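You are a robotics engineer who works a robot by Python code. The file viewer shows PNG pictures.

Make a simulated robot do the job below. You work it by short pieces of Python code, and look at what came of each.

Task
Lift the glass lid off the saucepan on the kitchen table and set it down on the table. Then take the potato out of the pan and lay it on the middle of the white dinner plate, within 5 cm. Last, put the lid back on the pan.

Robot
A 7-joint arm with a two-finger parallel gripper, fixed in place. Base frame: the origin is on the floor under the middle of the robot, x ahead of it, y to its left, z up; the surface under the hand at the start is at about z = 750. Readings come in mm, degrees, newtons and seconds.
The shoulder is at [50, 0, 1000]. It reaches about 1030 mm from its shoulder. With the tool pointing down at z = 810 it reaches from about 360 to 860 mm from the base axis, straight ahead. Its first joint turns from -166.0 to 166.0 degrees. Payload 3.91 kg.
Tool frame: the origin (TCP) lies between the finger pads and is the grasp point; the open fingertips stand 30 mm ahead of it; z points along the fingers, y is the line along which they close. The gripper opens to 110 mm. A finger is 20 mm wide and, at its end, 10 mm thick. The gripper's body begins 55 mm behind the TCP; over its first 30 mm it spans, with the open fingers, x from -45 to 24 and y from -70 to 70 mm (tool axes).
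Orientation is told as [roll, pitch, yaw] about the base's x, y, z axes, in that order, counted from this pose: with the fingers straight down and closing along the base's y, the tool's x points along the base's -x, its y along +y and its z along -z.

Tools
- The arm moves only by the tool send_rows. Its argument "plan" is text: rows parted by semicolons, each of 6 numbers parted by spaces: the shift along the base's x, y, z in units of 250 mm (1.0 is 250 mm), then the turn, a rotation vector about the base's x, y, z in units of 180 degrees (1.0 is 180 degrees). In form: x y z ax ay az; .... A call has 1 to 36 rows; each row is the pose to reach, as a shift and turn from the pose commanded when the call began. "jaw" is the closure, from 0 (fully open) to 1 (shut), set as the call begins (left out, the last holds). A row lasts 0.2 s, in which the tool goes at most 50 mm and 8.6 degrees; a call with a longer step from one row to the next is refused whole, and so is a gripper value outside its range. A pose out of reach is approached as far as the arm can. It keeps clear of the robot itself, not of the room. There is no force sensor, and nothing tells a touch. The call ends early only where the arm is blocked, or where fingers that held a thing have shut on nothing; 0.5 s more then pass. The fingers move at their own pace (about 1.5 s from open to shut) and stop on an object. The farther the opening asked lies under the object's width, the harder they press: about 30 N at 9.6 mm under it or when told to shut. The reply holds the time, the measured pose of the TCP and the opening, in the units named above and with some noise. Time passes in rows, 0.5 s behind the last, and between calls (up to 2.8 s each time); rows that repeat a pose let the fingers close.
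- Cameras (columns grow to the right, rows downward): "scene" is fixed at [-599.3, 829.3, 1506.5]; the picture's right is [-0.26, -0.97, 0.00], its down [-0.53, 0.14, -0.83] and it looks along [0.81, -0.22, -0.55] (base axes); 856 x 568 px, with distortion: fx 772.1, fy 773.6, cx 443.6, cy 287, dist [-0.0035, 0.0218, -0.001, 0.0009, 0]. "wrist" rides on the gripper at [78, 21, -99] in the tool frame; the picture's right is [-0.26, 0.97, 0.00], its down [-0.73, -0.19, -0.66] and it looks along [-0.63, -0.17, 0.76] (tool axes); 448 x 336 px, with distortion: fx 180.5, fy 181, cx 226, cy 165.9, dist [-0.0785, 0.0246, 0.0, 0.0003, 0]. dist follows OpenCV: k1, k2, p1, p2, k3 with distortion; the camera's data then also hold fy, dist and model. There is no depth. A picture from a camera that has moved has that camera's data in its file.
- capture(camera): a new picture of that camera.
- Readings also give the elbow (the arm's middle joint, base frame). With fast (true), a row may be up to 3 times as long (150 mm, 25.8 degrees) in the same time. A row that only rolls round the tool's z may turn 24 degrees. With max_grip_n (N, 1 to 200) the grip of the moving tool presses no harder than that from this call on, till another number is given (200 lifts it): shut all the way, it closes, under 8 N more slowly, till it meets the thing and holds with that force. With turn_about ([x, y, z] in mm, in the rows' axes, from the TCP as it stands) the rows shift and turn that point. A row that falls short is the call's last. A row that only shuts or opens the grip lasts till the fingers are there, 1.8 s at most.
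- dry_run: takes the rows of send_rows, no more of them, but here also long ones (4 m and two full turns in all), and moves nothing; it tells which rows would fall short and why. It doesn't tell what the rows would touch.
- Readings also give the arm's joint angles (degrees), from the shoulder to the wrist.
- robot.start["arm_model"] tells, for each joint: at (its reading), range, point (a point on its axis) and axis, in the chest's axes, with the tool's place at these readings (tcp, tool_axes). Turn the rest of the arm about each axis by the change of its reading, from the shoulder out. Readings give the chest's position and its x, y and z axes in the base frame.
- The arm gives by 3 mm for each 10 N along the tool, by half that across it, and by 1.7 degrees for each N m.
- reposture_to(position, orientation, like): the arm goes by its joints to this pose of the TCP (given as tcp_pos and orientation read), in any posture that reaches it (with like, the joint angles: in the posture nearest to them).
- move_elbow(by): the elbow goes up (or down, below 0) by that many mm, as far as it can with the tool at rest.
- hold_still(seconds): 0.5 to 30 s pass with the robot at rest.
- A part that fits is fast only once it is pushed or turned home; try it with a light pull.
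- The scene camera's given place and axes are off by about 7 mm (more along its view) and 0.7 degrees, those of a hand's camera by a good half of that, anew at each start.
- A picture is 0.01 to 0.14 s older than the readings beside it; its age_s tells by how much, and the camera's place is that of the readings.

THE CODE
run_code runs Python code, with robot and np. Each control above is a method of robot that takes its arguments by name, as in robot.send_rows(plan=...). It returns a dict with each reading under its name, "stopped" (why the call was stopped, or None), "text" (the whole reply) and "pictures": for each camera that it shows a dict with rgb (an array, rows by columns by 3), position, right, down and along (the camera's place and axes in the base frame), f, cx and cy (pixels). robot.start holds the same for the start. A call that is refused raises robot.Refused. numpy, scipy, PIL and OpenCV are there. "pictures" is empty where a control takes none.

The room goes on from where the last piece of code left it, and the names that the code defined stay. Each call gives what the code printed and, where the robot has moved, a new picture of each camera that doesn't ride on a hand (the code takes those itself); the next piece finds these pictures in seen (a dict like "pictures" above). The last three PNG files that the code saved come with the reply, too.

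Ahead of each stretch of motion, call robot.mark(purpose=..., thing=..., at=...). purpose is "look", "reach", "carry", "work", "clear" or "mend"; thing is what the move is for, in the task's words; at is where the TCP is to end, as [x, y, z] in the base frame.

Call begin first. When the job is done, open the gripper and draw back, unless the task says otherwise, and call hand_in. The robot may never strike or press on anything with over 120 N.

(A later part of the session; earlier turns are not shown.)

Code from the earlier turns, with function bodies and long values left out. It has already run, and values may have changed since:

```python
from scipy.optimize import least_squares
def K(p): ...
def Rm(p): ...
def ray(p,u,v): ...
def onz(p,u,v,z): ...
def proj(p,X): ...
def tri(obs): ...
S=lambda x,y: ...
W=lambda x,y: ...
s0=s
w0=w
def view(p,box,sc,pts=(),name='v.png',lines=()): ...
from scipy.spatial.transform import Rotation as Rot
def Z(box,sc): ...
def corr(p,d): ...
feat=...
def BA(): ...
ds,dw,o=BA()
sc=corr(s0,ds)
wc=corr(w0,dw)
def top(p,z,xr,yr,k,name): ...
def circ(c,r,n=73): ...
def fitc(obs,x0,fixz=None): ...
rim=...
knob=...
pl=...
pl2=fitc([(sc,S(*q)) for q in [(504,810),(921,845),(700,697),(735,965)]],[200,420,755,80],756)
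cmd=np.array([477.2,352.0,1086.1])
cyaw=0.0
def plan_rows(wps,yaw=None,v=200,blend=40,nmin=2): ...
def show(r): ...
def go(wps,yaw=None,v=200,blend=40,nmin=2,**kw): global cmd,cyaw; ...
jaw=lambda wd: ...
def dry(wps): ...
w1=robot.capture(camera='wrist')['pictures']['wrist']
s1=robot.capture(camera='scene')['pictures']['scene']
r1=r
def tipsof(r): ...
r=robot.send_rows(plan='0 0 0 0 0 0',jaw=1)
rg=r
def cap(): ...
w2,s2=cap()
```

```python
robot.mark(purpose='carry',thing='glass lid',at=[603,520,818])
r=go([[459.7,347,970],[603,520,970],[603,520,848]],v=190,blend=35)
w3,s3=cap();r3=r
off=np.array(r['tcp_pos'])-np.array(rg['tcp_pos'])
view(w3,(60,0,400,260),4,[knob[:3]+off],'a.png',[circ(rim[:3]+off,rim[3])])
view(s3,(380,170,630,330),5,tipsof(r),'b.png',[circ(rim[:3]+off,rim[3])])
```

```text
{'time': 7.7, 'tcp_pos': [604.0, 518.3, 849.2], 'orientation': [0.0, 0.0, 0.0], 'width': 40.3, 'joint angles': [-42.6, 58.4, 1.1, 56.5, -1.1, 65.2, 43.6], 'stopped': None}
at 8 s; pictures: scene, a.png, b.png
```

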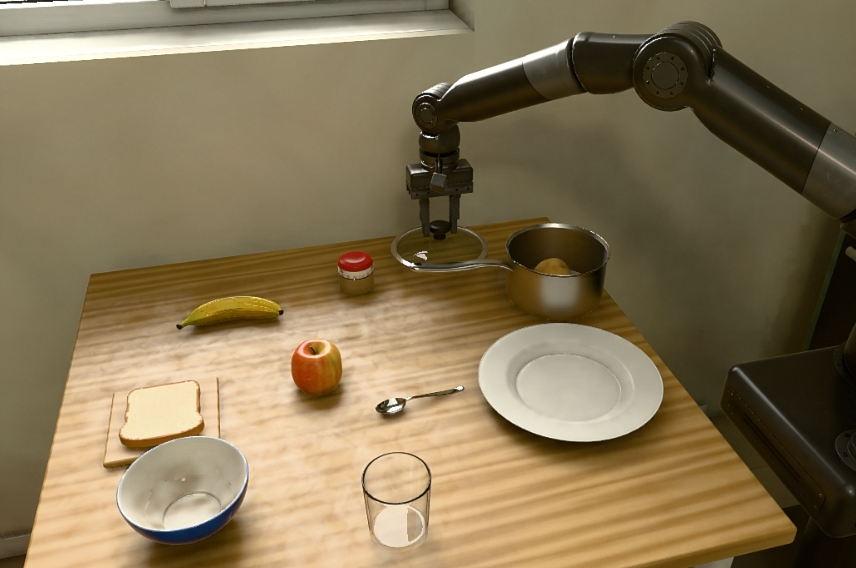

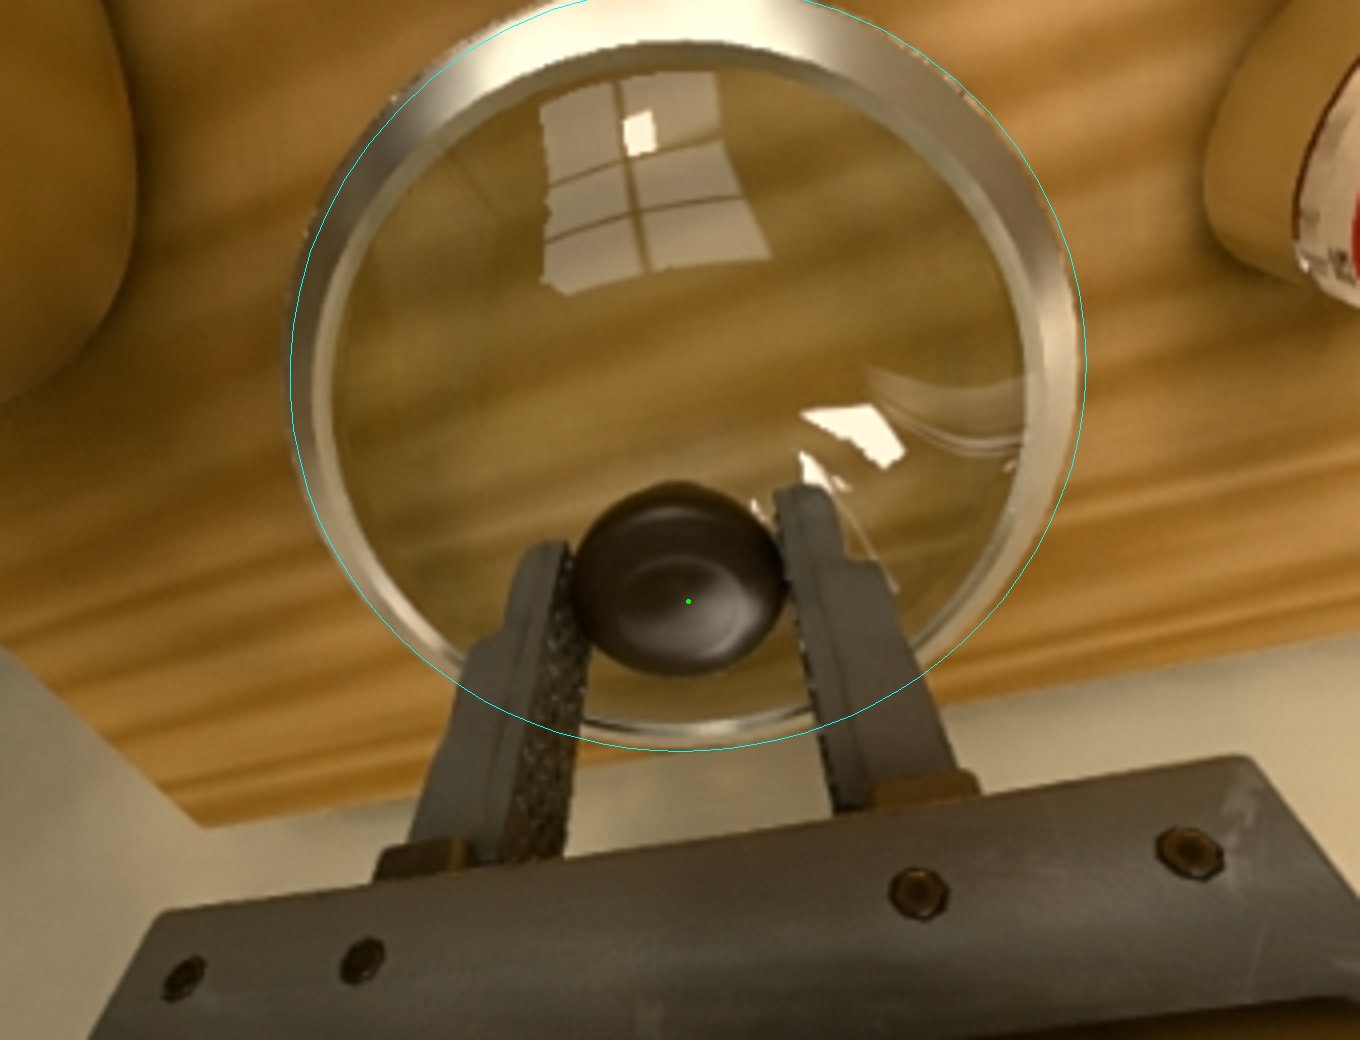

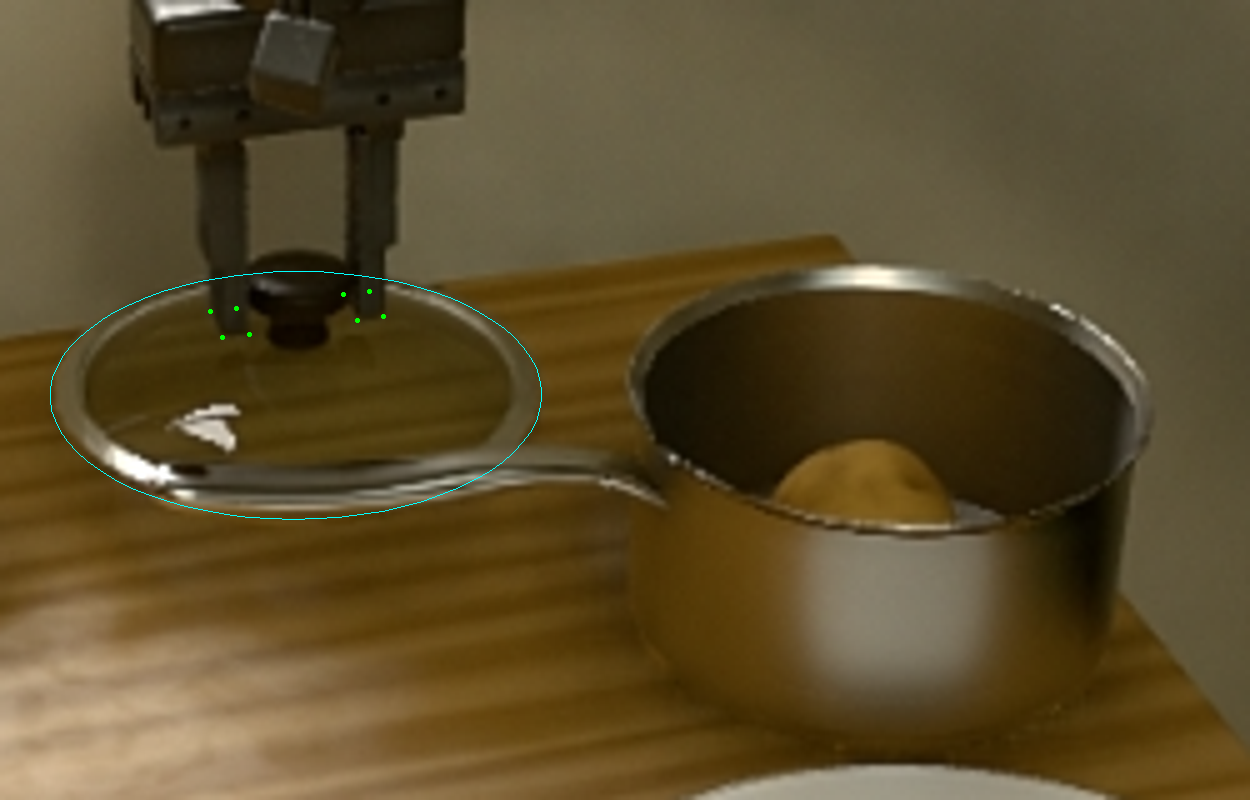

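```python
C_=Z((60,0),4);D_=Z((80,0),4)
def uncorr(): return robot.capture(camera='wrist')['pictures']['wrist']
w3r=uncorr()
feat['corner']+=[('w',w1,D_(553,794)),('w',w3r,C_(204,829))]
ds2,dw2,o=BA()
print(tri([(corr(w0,dw),*W(655,480)),(corr(w1,dw),*D_(553,794)),(w3,*C_(204,829)),(sc,*S(630,149))]))
view(w3,(120,0,340,200),6,[],'a.png')
view(s3,(380,210,500,290),10,[],'b.png')
E_=Z((380,170),5)
pr=fitc([(s3,E_(*q)) for q in [(626,380),(1154,412),(870,265),(920,535),(700,295),(1060,296),(740,501),(1080,503)]],[460,348,843,90],843)
```

```text
cost 10.957145067227364 ds [2.61, -3.07, 6.72, -0.28, 0.36, 0.19] dw [-2.55, -3.52, 4.76, 0.18, 0.17, 0.26]
knob [459.8 347.5 889.4] [1.4 1.1 1.9]
hole [460.9 591.5 847.4] [1.5 1.6 2.1]
corner [733.9 253.  747.4] [2.2 2.  1.7]
jar [567.1 679.5 806.3] [2.2 2.2 2.7]
(array([733.5, 253.3, 746.9]), [array([-0.4, -0.1]), array([0.4, 0.6]), array([-0.4,  0.3]), array([-0.4,  0.8])])
[458.9 346.8 843.   90.7] [-0.7 -2.8 -1.2  1.4 -0.9  4.2  1.2 -1.2  0. ]
at 8 s; pictures: a.png, b.png
```

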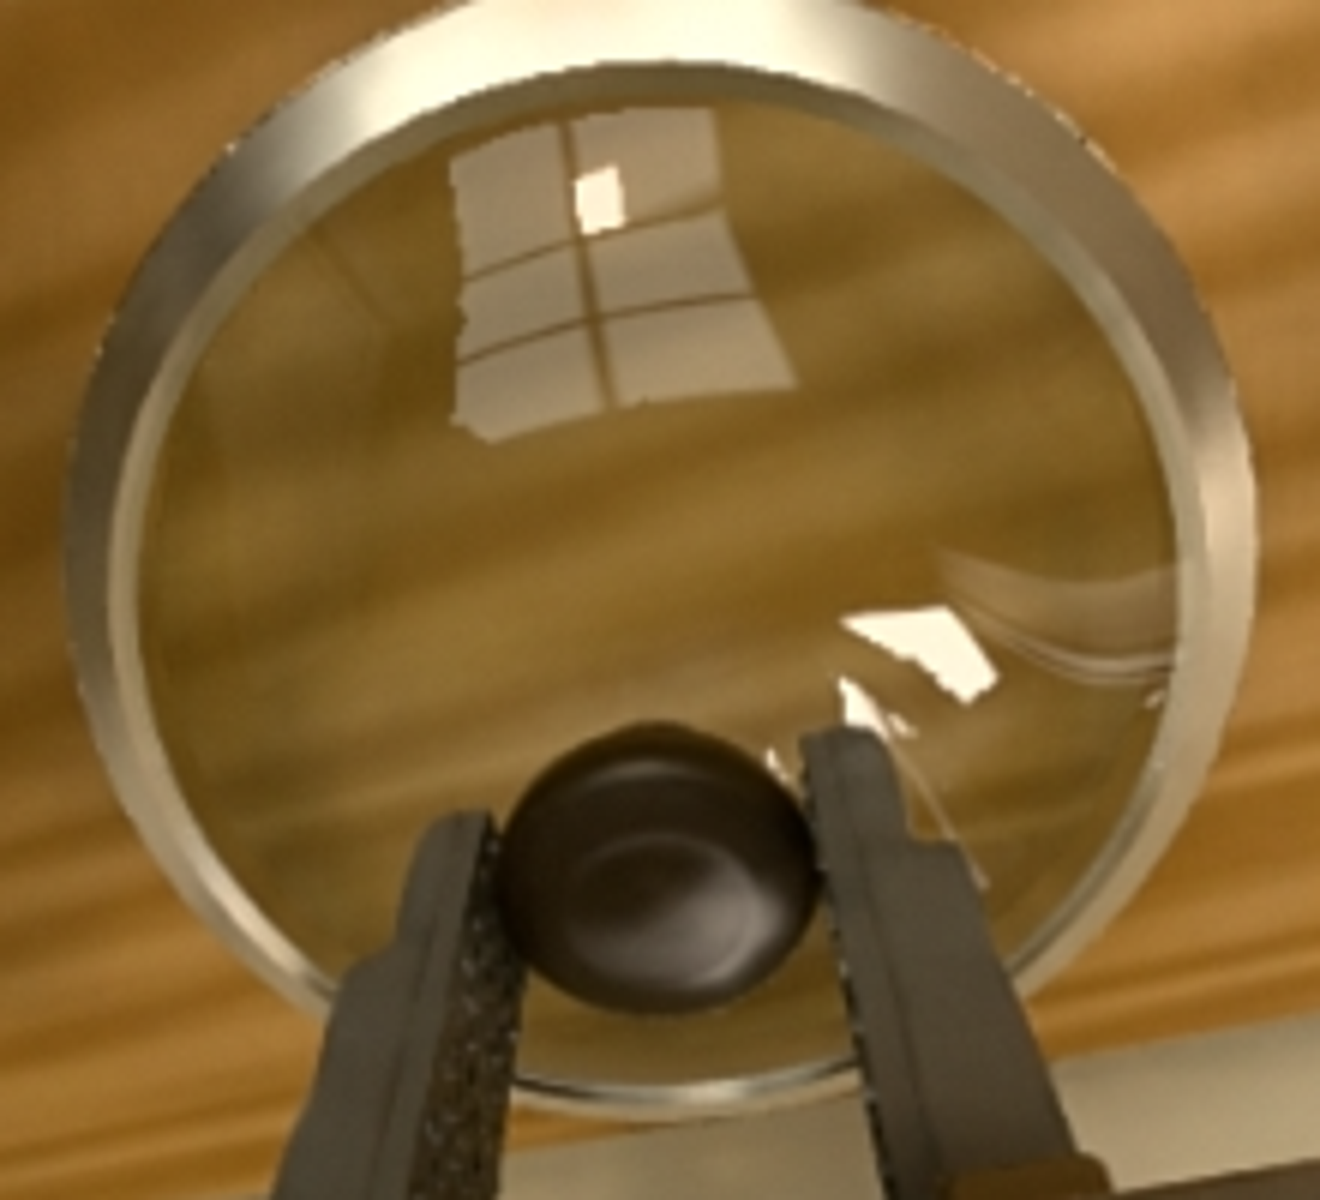

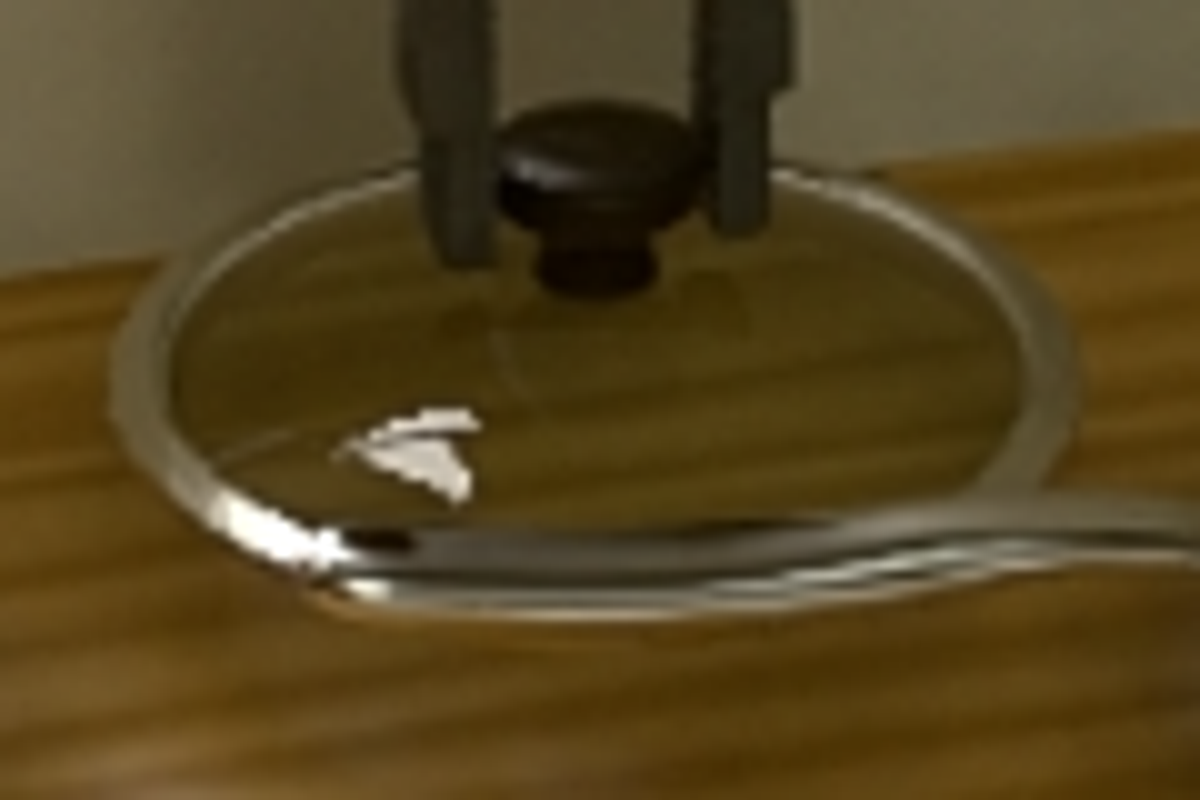

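```python
robot.mark(purpose='carry',thing='glass lid',at=[603,520,812])
def avg(n=6):
    L=[robot.capture(camera='wrist') for _ in range(n)]
    return np.array([x['tcp_pos'] for x in L]),L[-1]
a,_=avg(3);print(a, cmd)
r=go([[603,520,812]],v=55)
a,_=avg(3);print(a)
w4,s4=cap()
view(w4,(120,0,340,200),6,[],'a.png')
view(s4,(380,210,500,300),10,[],'b.png')
```

```text
Traceback (most recent call last):
  File "code10", line 5, in <module>
    a,_=avg(3);print(a, cmd)
        ~~~^^^
  File "code10", line 4, in avg
    return np.array([x['tcp_pos'] for x in L]),L[-1]
                     ~^^^^^^^^^^^
KeyError: 'tcp_pos'
at 8 s; pictures: none, as the robot has not moved
```

```python
robot.mark(purpose='carry',thing='glass lid',at=[603,520,812])
r=go([[603,520,812]],v=55);r4=r
w4,s4=cap()
view(w4,(120,0,340,200),6,[],'a.png')
view(s4,(380,210,500,300),10,[],'b.png')
am=robot.start['arm_model']
def fk(q):
    X=np.array(am['tcp'],float)
    for i in range(6,-1,-1):
        R=Rot.from_rotvec(np.radians(q[i]-am['at'][i])*np.array(am['axis'][i]));p=np.array(am['point'][i]);X=p+R.apply(X-p)
    return X+[0,0,1000]
for x in(r1,rg,r3,r4):print(x['tcp_pos'],fk(x['joint angles']))
```

```text
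{'time': 9.0, 'tcp_pos': [602.7, 520.1, 819.2], 'orientation': [0.0, 0.0, 0.0], 'width': 40.3, 'joint angles': [-42.8, 60.7, 1.1, 56.5, -1.1, 62.8, 43.8], 'stopped': None}
[460.0, 349.1, 947.9] [459.9 349.9 948.6]
[461.3, 347.1, 904.5] [460.7 348.  905.6]
[604.0, 518.3, 849.2] [603.2 517.6 849.1]
[602.7, 520.1, 819.2] [602.7 521.  818.7]
at 9 s; pictures: scene, a.png, b.png
```

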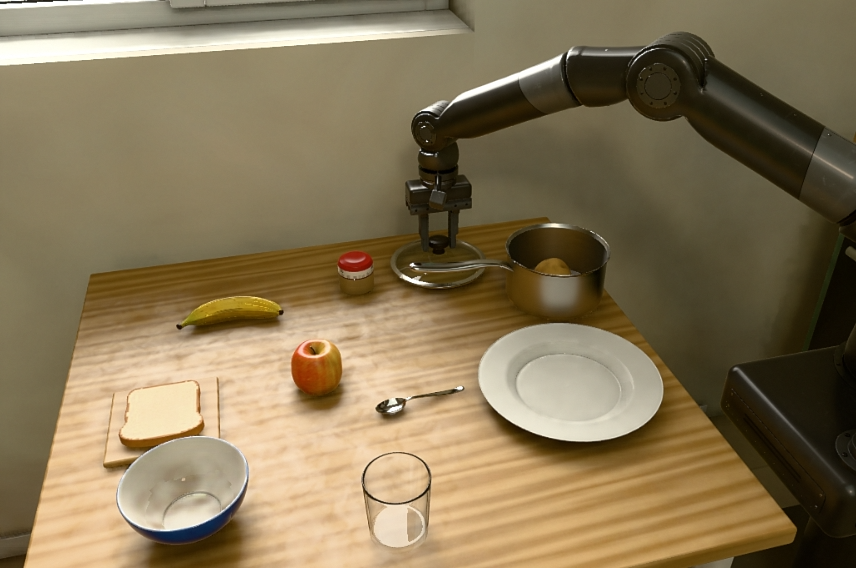

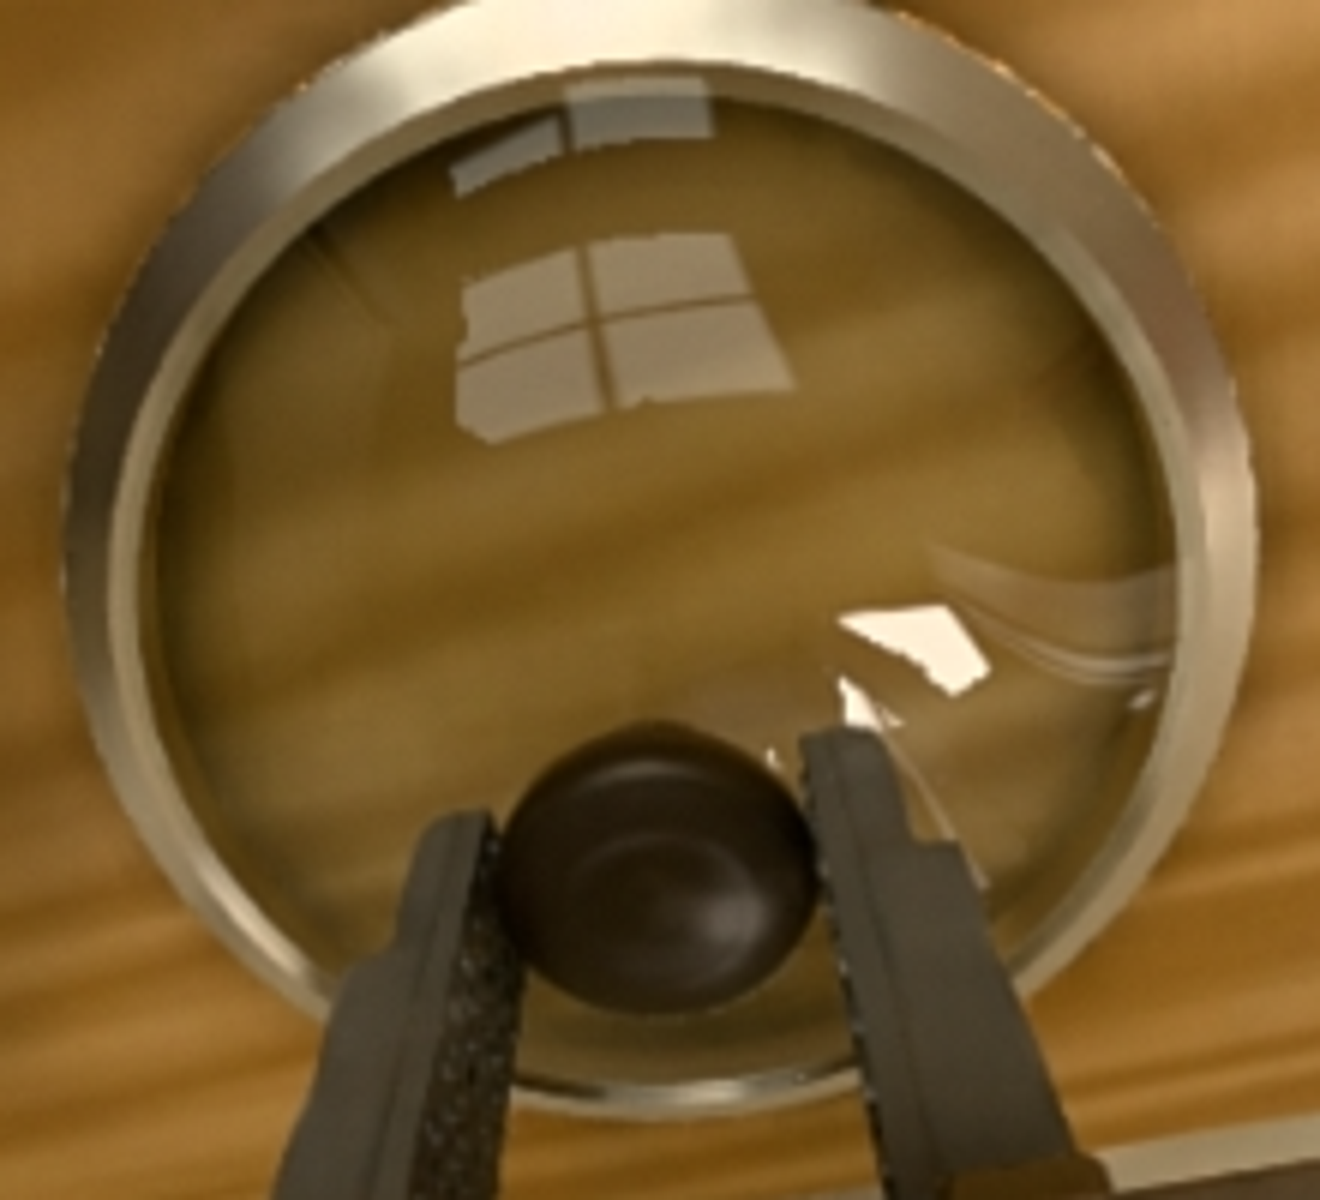

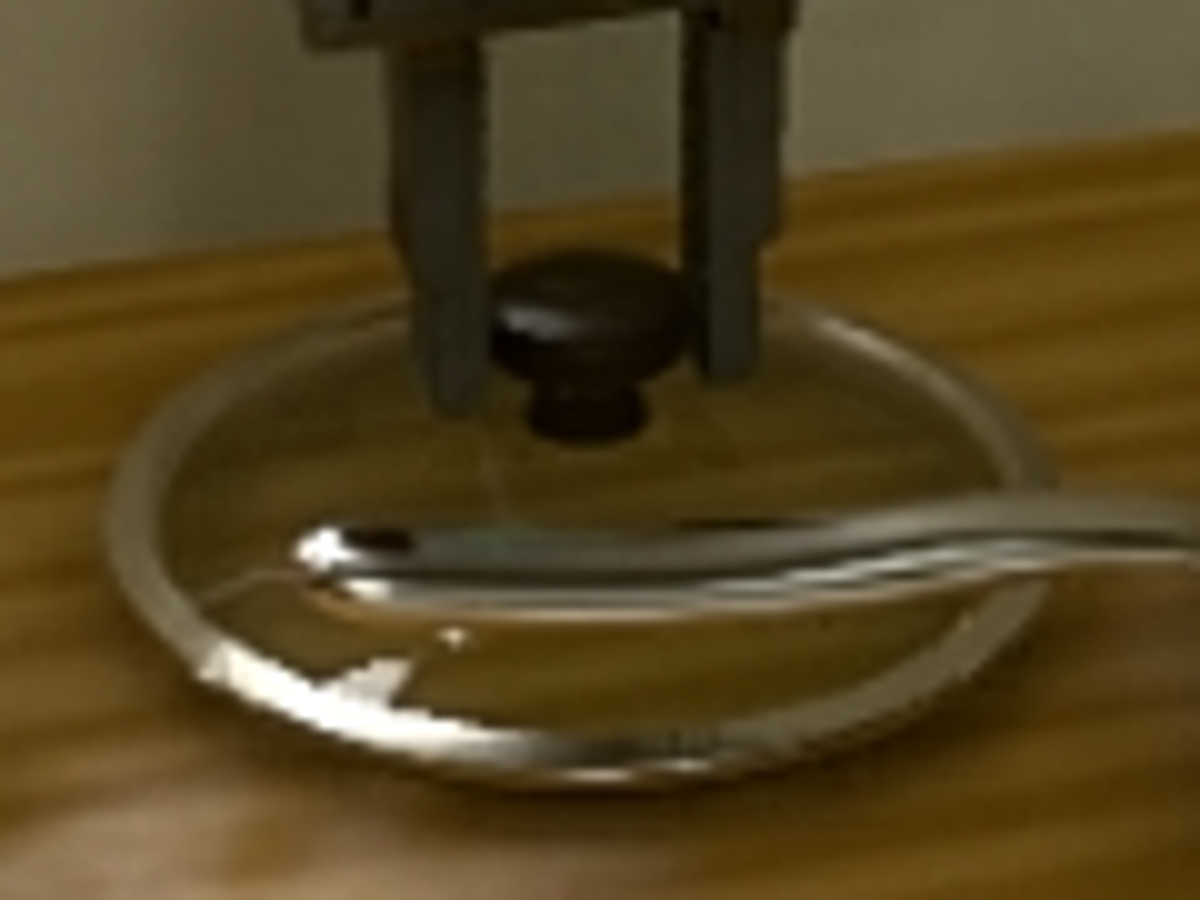

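```python
w1c=corr(w1,dw);F_=Z((150,0),8)
pobs=[(w2,C_(*q)) for q in [(566,340),(580,440),(605,497),(775,310),(791,430),(770,490),(680,220),(600,255),(745,250)]]+[(w1c,D_(*q)) for q in [(497,300),(505,380),(518,415),(672,275),(689,370),(595,195),(530,222),(645,215)]]+[(wc,F_(*q)) for q in [(462,380),(470,480),(708,330),(742,500),(600,222)]]+[(s3,E_(*q)) for q in [(777,492),(805,458),(840,442),(880,438),(915,455),(940,485),(953,515)]]
def fitell(obs,x0):
    def res(x):
        R=Rot.from_euler('z',x[6],degrees=True).as_matrix();r=[]
        for p,uv in obs:
            o=R.T@(p['position']-x[:3])/x[3:6];d=R.T@ray(p,*uv)/x[3:6];d/=np.linalg.norm(d)
            r.append((np.linalg.norm(np.cross(o,d))-1)*30)
        return r+[(x[2]-x[5]-754)]
    o=least_squares(res,x0);print(o.x,o.fun);return o.x
pot=fitell(pobs,[465,348,780,42,30,26,0])
top(w2,pot[2],(380,540),(270,430),6,'a.png')
```

```text
[463.1 349.  781.6  49.1  33.1  27.8  -7.5] [ 0.6 -0.2  0.7 -0.3  0.9  0.5 -0.8 -0.3  0.5  1.   0.1 -0.2 -1.3 -0.6
  0.   0.4  1.1  0.2 -0.9 -0.3  1.6 -0.2 -0.8 -1.4 -0.9  1.3  1.1 -0.5
 -1.8 -0.2]
at 9 s; pictures: a.png
```

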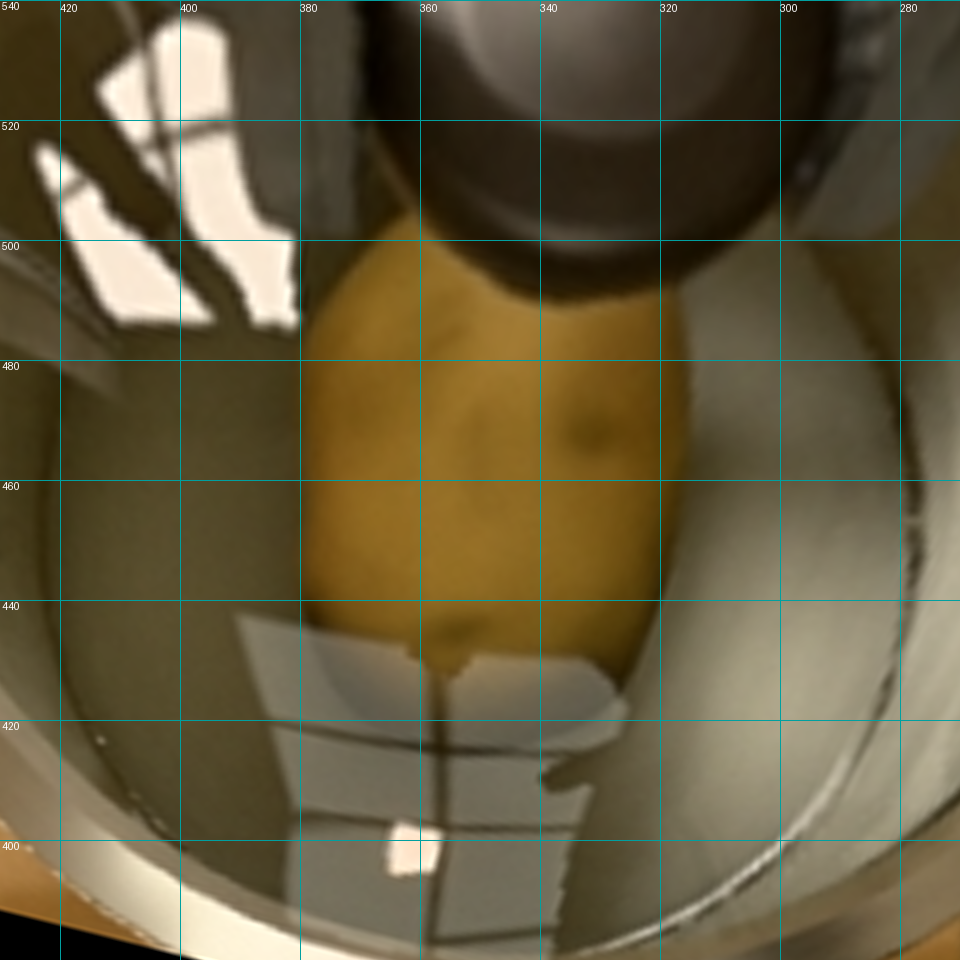

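```python
robot.mark(purpose='clear',thing='glass lid',at=[603,520,819])
r=go([[603,520,819]],nmin=1,v=60)
r=robot.send_rows(plan='0 0 0 0 0 0',jaw=jaw(90));show(r)
w5,s5=cap();r5=r
robot.mark(purpose='reach',thing='potato',at=[462,349,798])
r=go([[603,520,915],[462,349,915],[462,349,880]],yaw=-6,v=220,blend=40);r6=r
w6,s6=cap()
view(w5,(120,0,340,200),5,[],'c.png')
view(w6,(60,0,400,260),4,[pot[:3]],'a.png',[circ(rim,rim[3])])
top(w6,pot[2],(380,540),(270,430),6,'b.png')
```

```text
{'time': 9.5, 'tcp_pos': [602.3, 519.4, 819.1], 'orientation': [0.0, 0.0, 0.0], 'width': 40.3, 'joint angles': [-42.7, 60.5, 1.1, 56.9, -1.1, 62.6, 43.7], 'stopped': None}
{'time': 10.7, 'tcp_pos': [602.5, 519.6, 819.1], 'orientation': [0.0, 0.0, 0.0], 'width': 90.2, 'joint angles': [-42.7, 60.5, 1.1, 56.7, -1.1, 62.8, 43.7], 'stopped': None}
{'time': 13.6, 'tcp_pos': [460.5, 348.1, 879.6], 'orientation': [0.0, -0.1, -5.9], 'width': 90.2, 'joint angles': [-40.5, 28.5, -0.3, 108.5, 0.1, 42.9, 46.2], 'stopped': None}
at 14 s; pictures: scene, c.png, a.png, b.png
```

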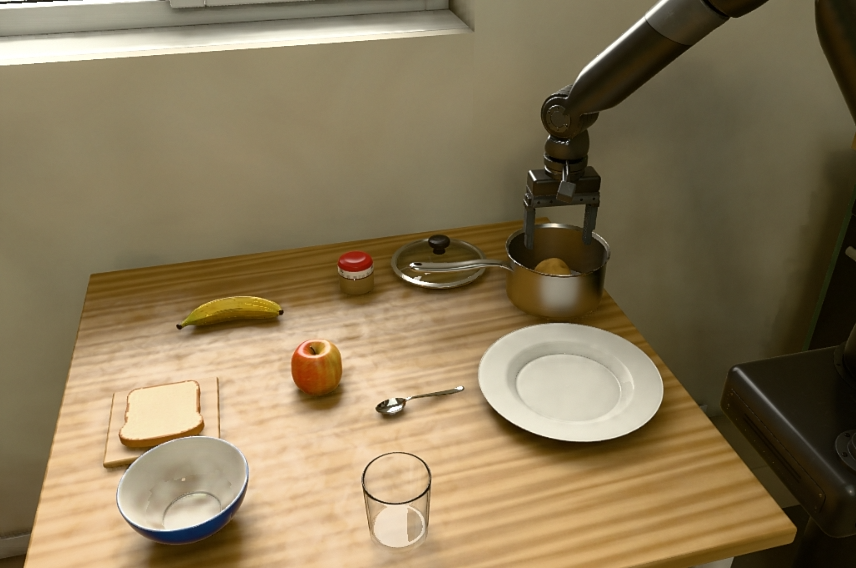

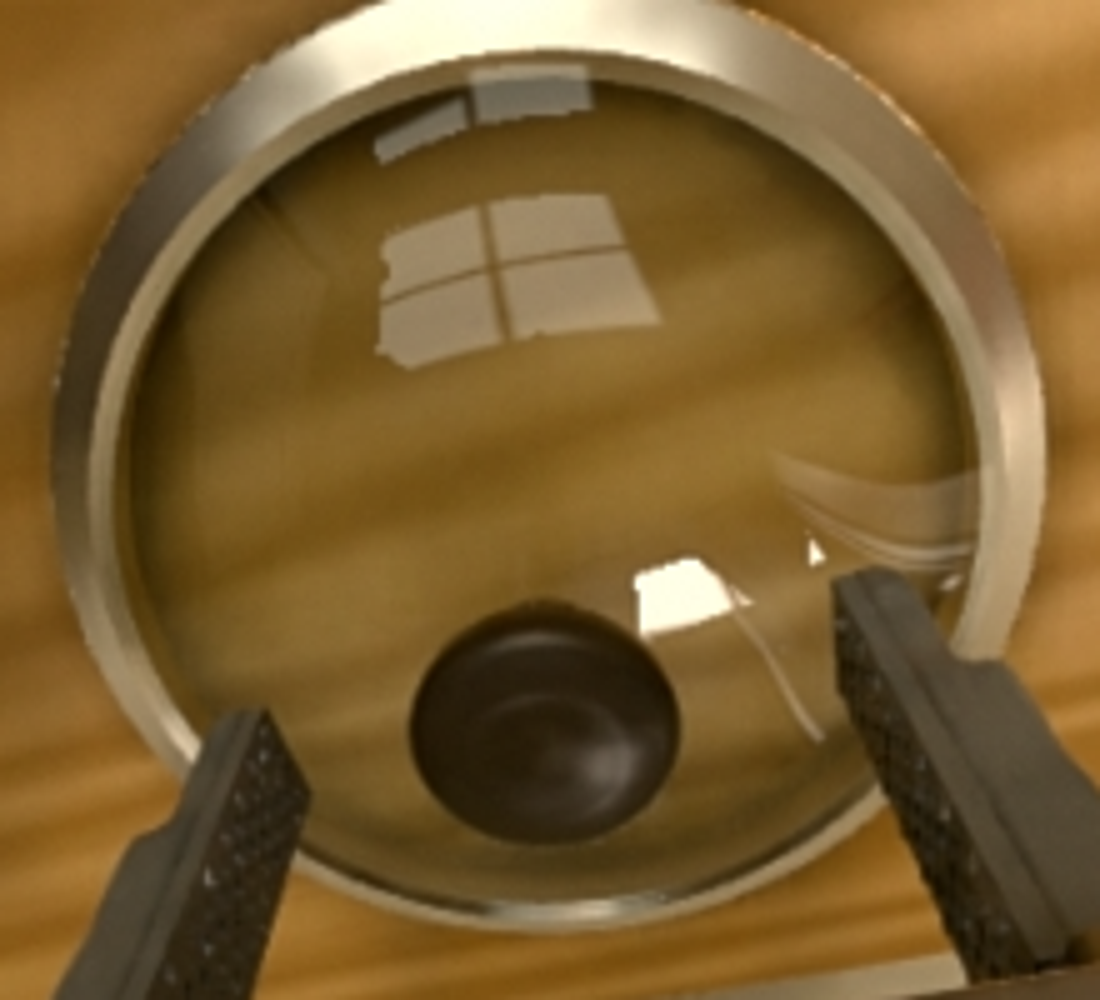

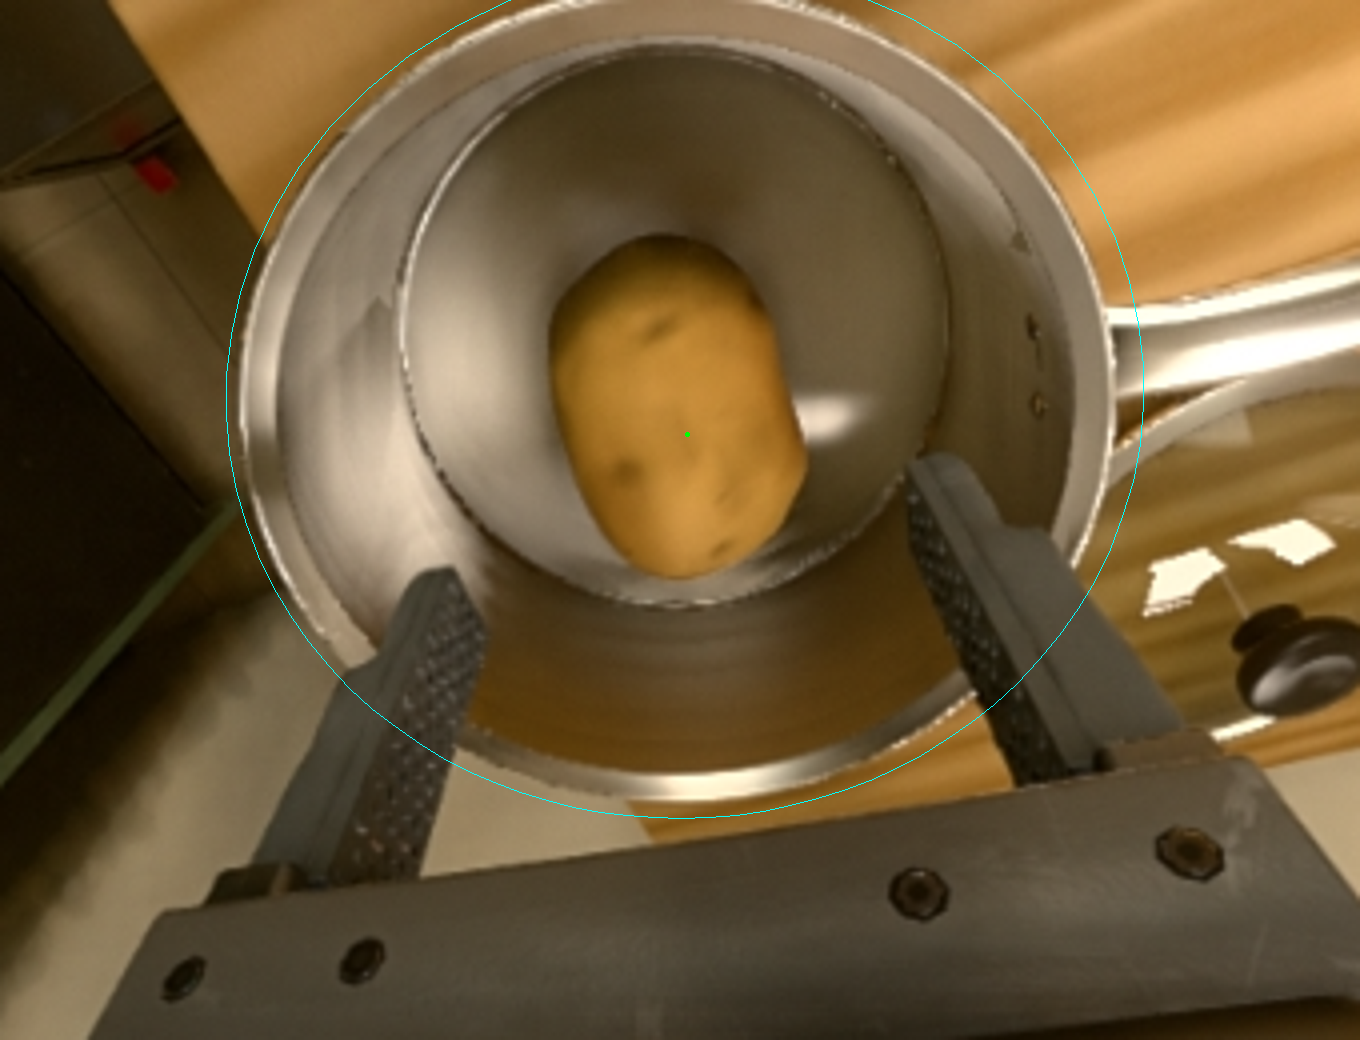

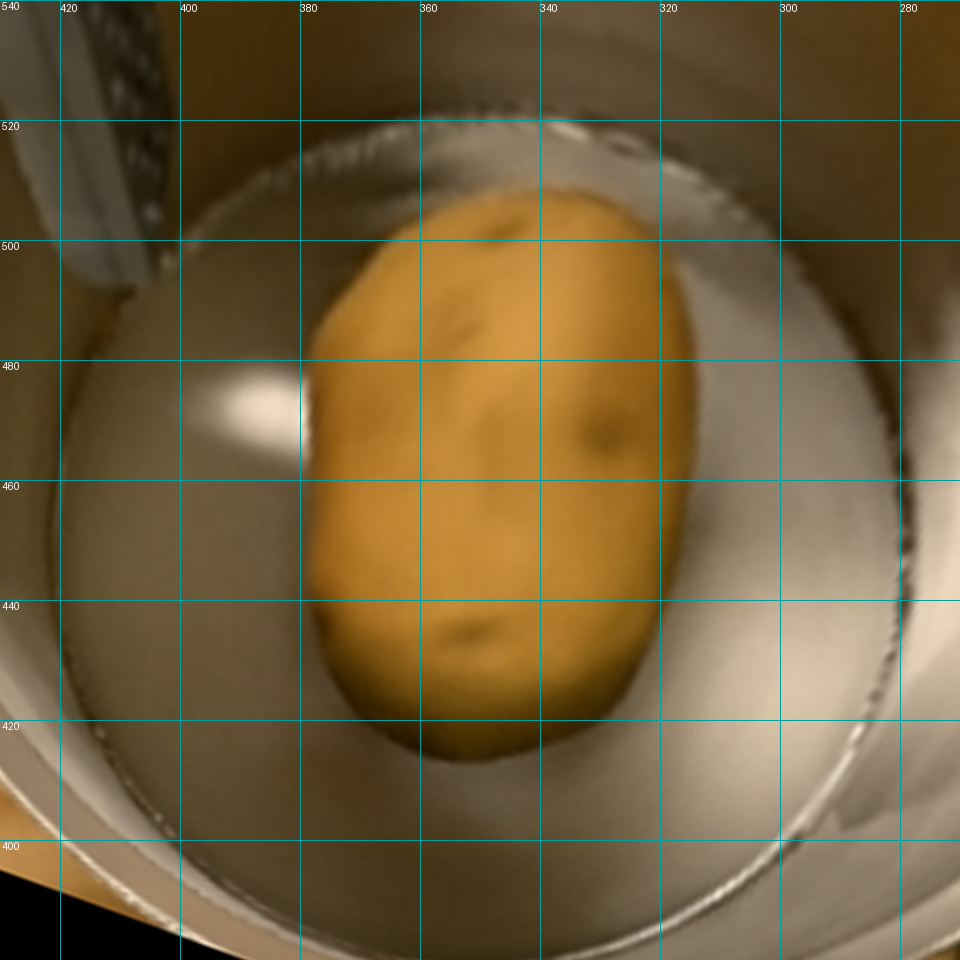

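```python
robot.mark(purpose='reach',thing='potato',at=[461,347.5,797])
r=go([[461,347.5,797]],v=130)
r=robot.send_rows(plan='0 0 0 0 0 0',jaw=1,max_grip_n=18);show(r);r7=r
w7,s7=cap()
view(w7,(60,0,400,260),3,[],'a.png')
view(s7,(470,190,680,450),4,[[214,422,756]],'b.png')
pr6=fitc([(w6,C_(*q)) for q in [(240,400),(1116,380),(680,803),(300,190),(420,58),(1000,118),(880,30),(310,625),(900,750),(520,775)]]+[(s3,E_(*q)) for q in [(626,380),(1154,412),(870,265),(920,535)]],[460,348,843,90])
```

```text
{'time': 14.8, 'tcp_pos': [461.5, 346.3, 797.3], 'orientation': [0.0, -0.1, -5.9], 'width': 90.2, 'joint angles': [-40.3, 36.7, -0.2, 109.5, 0.1, 33.8, 45.9], 'stopped': None}
{'time': 16.7, 'tcp_pos': [462.8, 346.1, 798.0], 'orientation': [0.0, -0.1, -5.9], 'width': 65.2, 'joint angles': [-40.3, 36.7, -0.2, 109.5, 0.1, 33.7, 45.9], 'stopped': None}
[460.5 346.8 840.6  88.8] [-0.3 -1.  -1.6  0.   0.7 -0.8 -0.3  0.1 -0.2 -2.1  0.7  0.1  3.7  1. ]
at 17 s; pictures: scene, a.png, b.png
```

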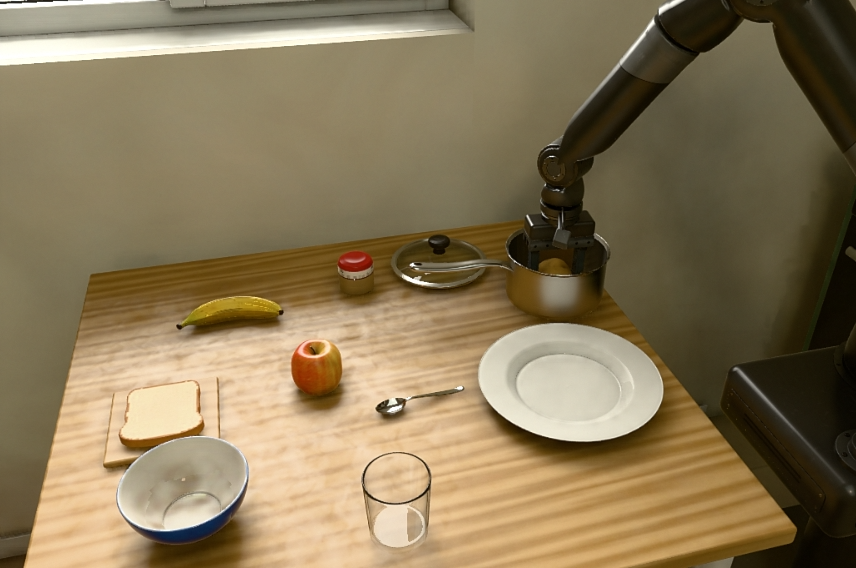

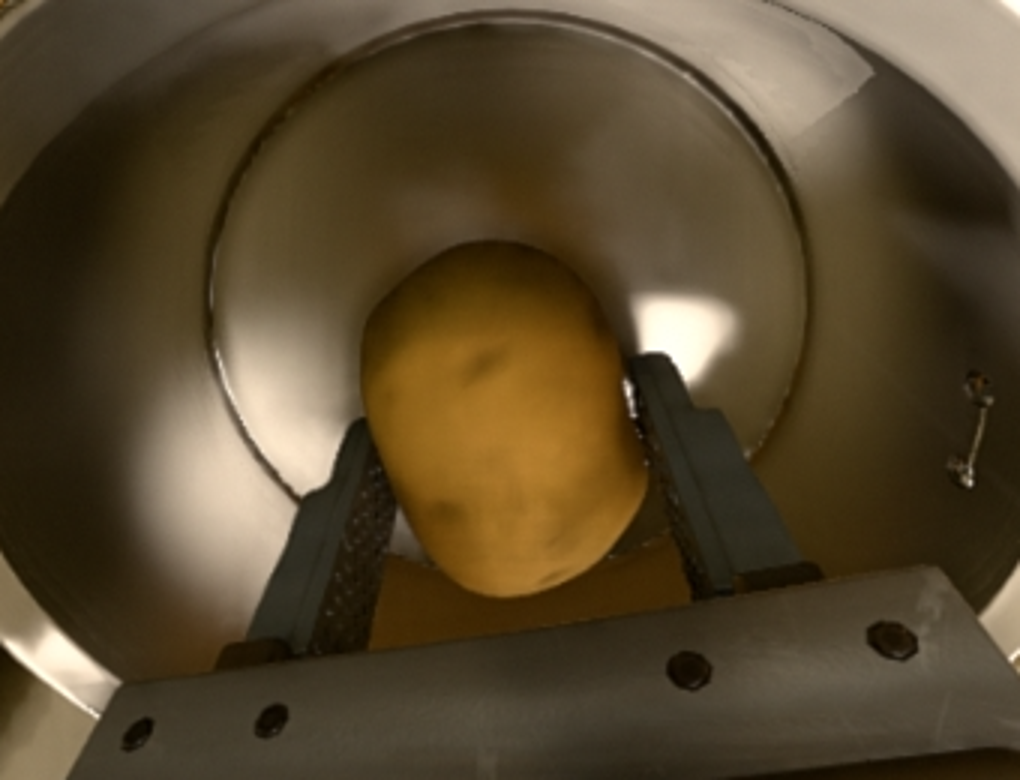

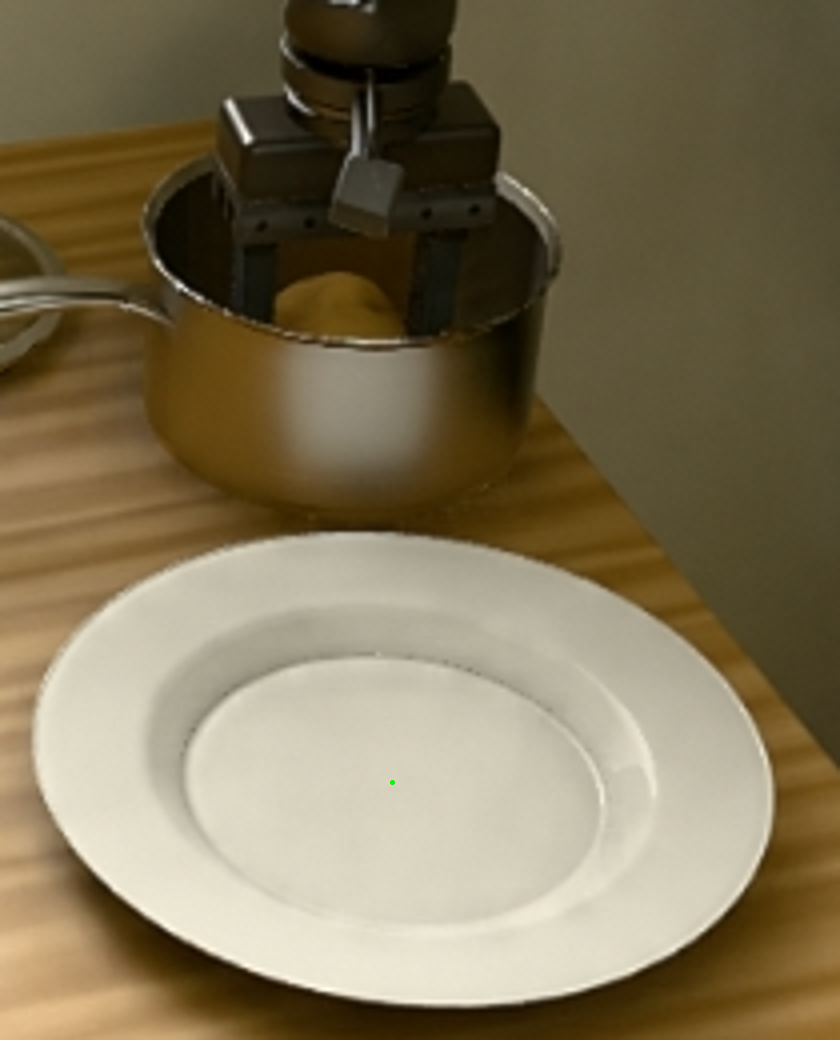

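```python
robot.mark(purpose='carry',thing='potato',at=[214,422,799])
r=go([[461,347.5,928],[214,422,928],[214,422,828]],yaw=0,v=220,blend=42);r8=r
w8,s8=cap()
view(w8,(0,0,448,280),3,[],'a.png',[circ(pl2,pl2[3]),circ(pl,pl[3])])
view(s8,(470,190,680,450),4,tipsof(r),'b.png')
G_=Z((60,0),3)
fl=fitc([(w7,G_(*q)) for q in [(210,300),(806,280),(500,12),(330,70),(690,75),(290,490),(765,430)]]+[(w6,C_(*q)) for q in [(400,320),(950,310),(680,47),(680,606),(490,120),(880,145),(480,525),(860,535)]],[460,348,755,78])
```

```text
{'time': 20.3, 'tcp_pos': [215.6, 421.5, 826.8], 'orientation': [-0.1, 0.0, 0.1], 'width': 65.1, 'joint angles': [-63.1, 26.1, 6.3, 124.2, -5.4, 30.0, 73.3], 'stopped': None}
[460.9 345.7 750.9  82.8] [-0.3 -0.2 -0.7 -0.8 -1.4  1.3 -0.8  0.   1.1  1.2 -0.7  0.9  0.5 -0.8
  0.8]
at 20 s; pictures: scene, a.png, b.png
```

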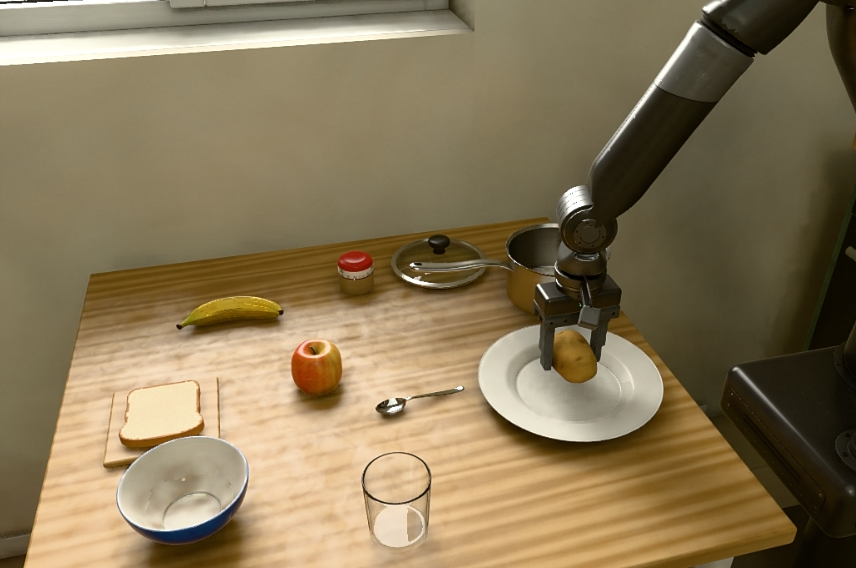

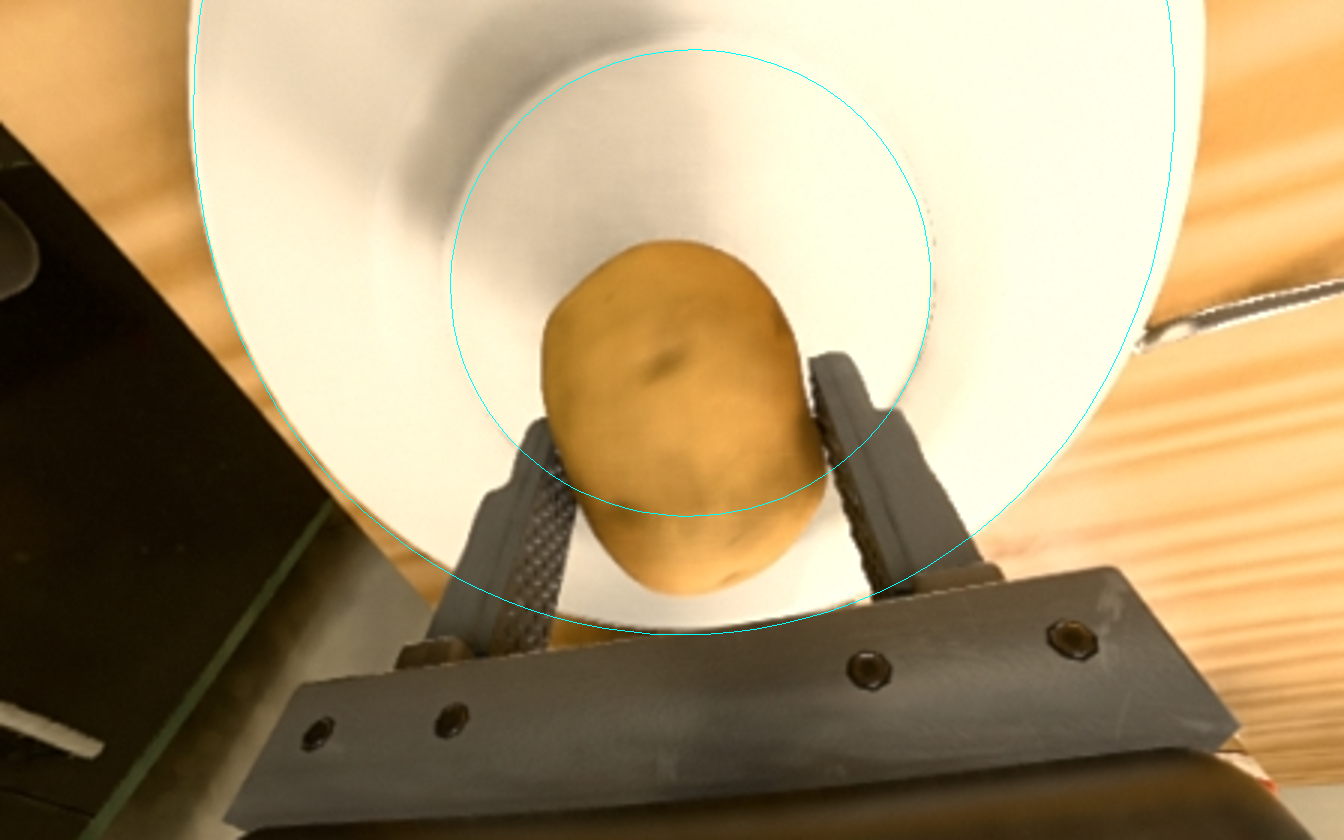

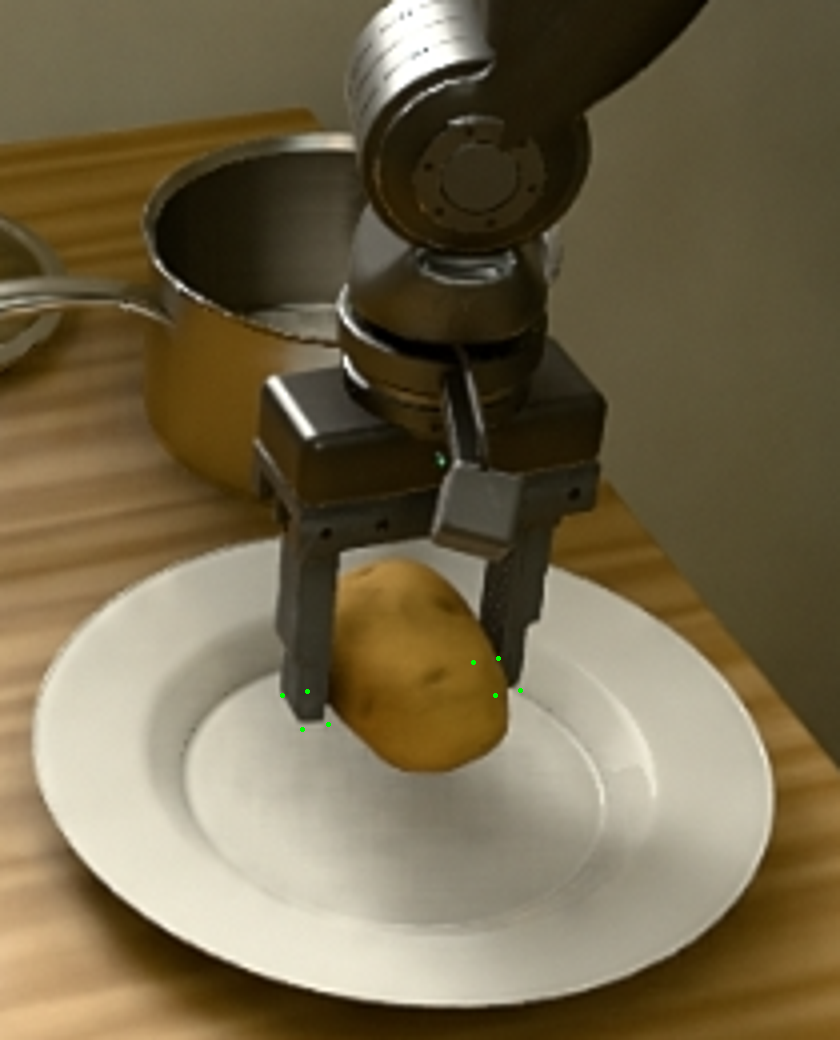

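```python
H_=Z((0,0),3)
for dS,dW in((ds,dw),(ds2,dw2)):
    sx=corr(s0,dS);wx=corr(uncorr(),dW)
    a=fitc([(sx,S(*q)) for q in [(504,810),(921,845),(700,697),(735,965)]]+[(wx,H_(*q)) for q in [(445,270),(934,240),(931,330),(909,170),(520,103),(620,48),(905,395)]],[214,422,756,77])
    b=fitc([(sx,S(*q)) for q in [(353,785),(1095,835),(690,571),(770,1046),(450,633),(1000,675),(480,959),(1010,982)]]+[(wx,H_(*q)) for q in [(188,60),(1206,50),(1165,280),(1080,430),(680,629),(250,380),(400,535),(1000,517)]],[214,422,772,134])
```

```text
[211.1 423.6 758.4  76.3] [ 0.4 -0.3 -0.6 -0.3  0.5 -0.1  0.3 -0.8  0.6 -0.1  0.6]
[210.5 421.8 775.8 133.1] [ 1.8  0.4  2.6  0.2 -0.6  1.2 -1.3 -0.3 -1.9  0.5  0.7 -0.8 -3.1  2.7
 -2.1 -0.1]
[211.1 423.5 757.7  76.5] [ 0.1 -0.1 -0.8 -0.3  0.6 -0.1  0.4 -0.9  0.5 -0.3  0.9]
[210.5 421.7 775.5 133.5] [ 1.7  0.3  1.8  0.4 -1.1  0.8 -1.2 -0.2 -2.1  0.3  0.6 -0.6 -2.2  2.8
 -1.6  0.3]
at 20 s; pictures: none, as the robot has not moved
```

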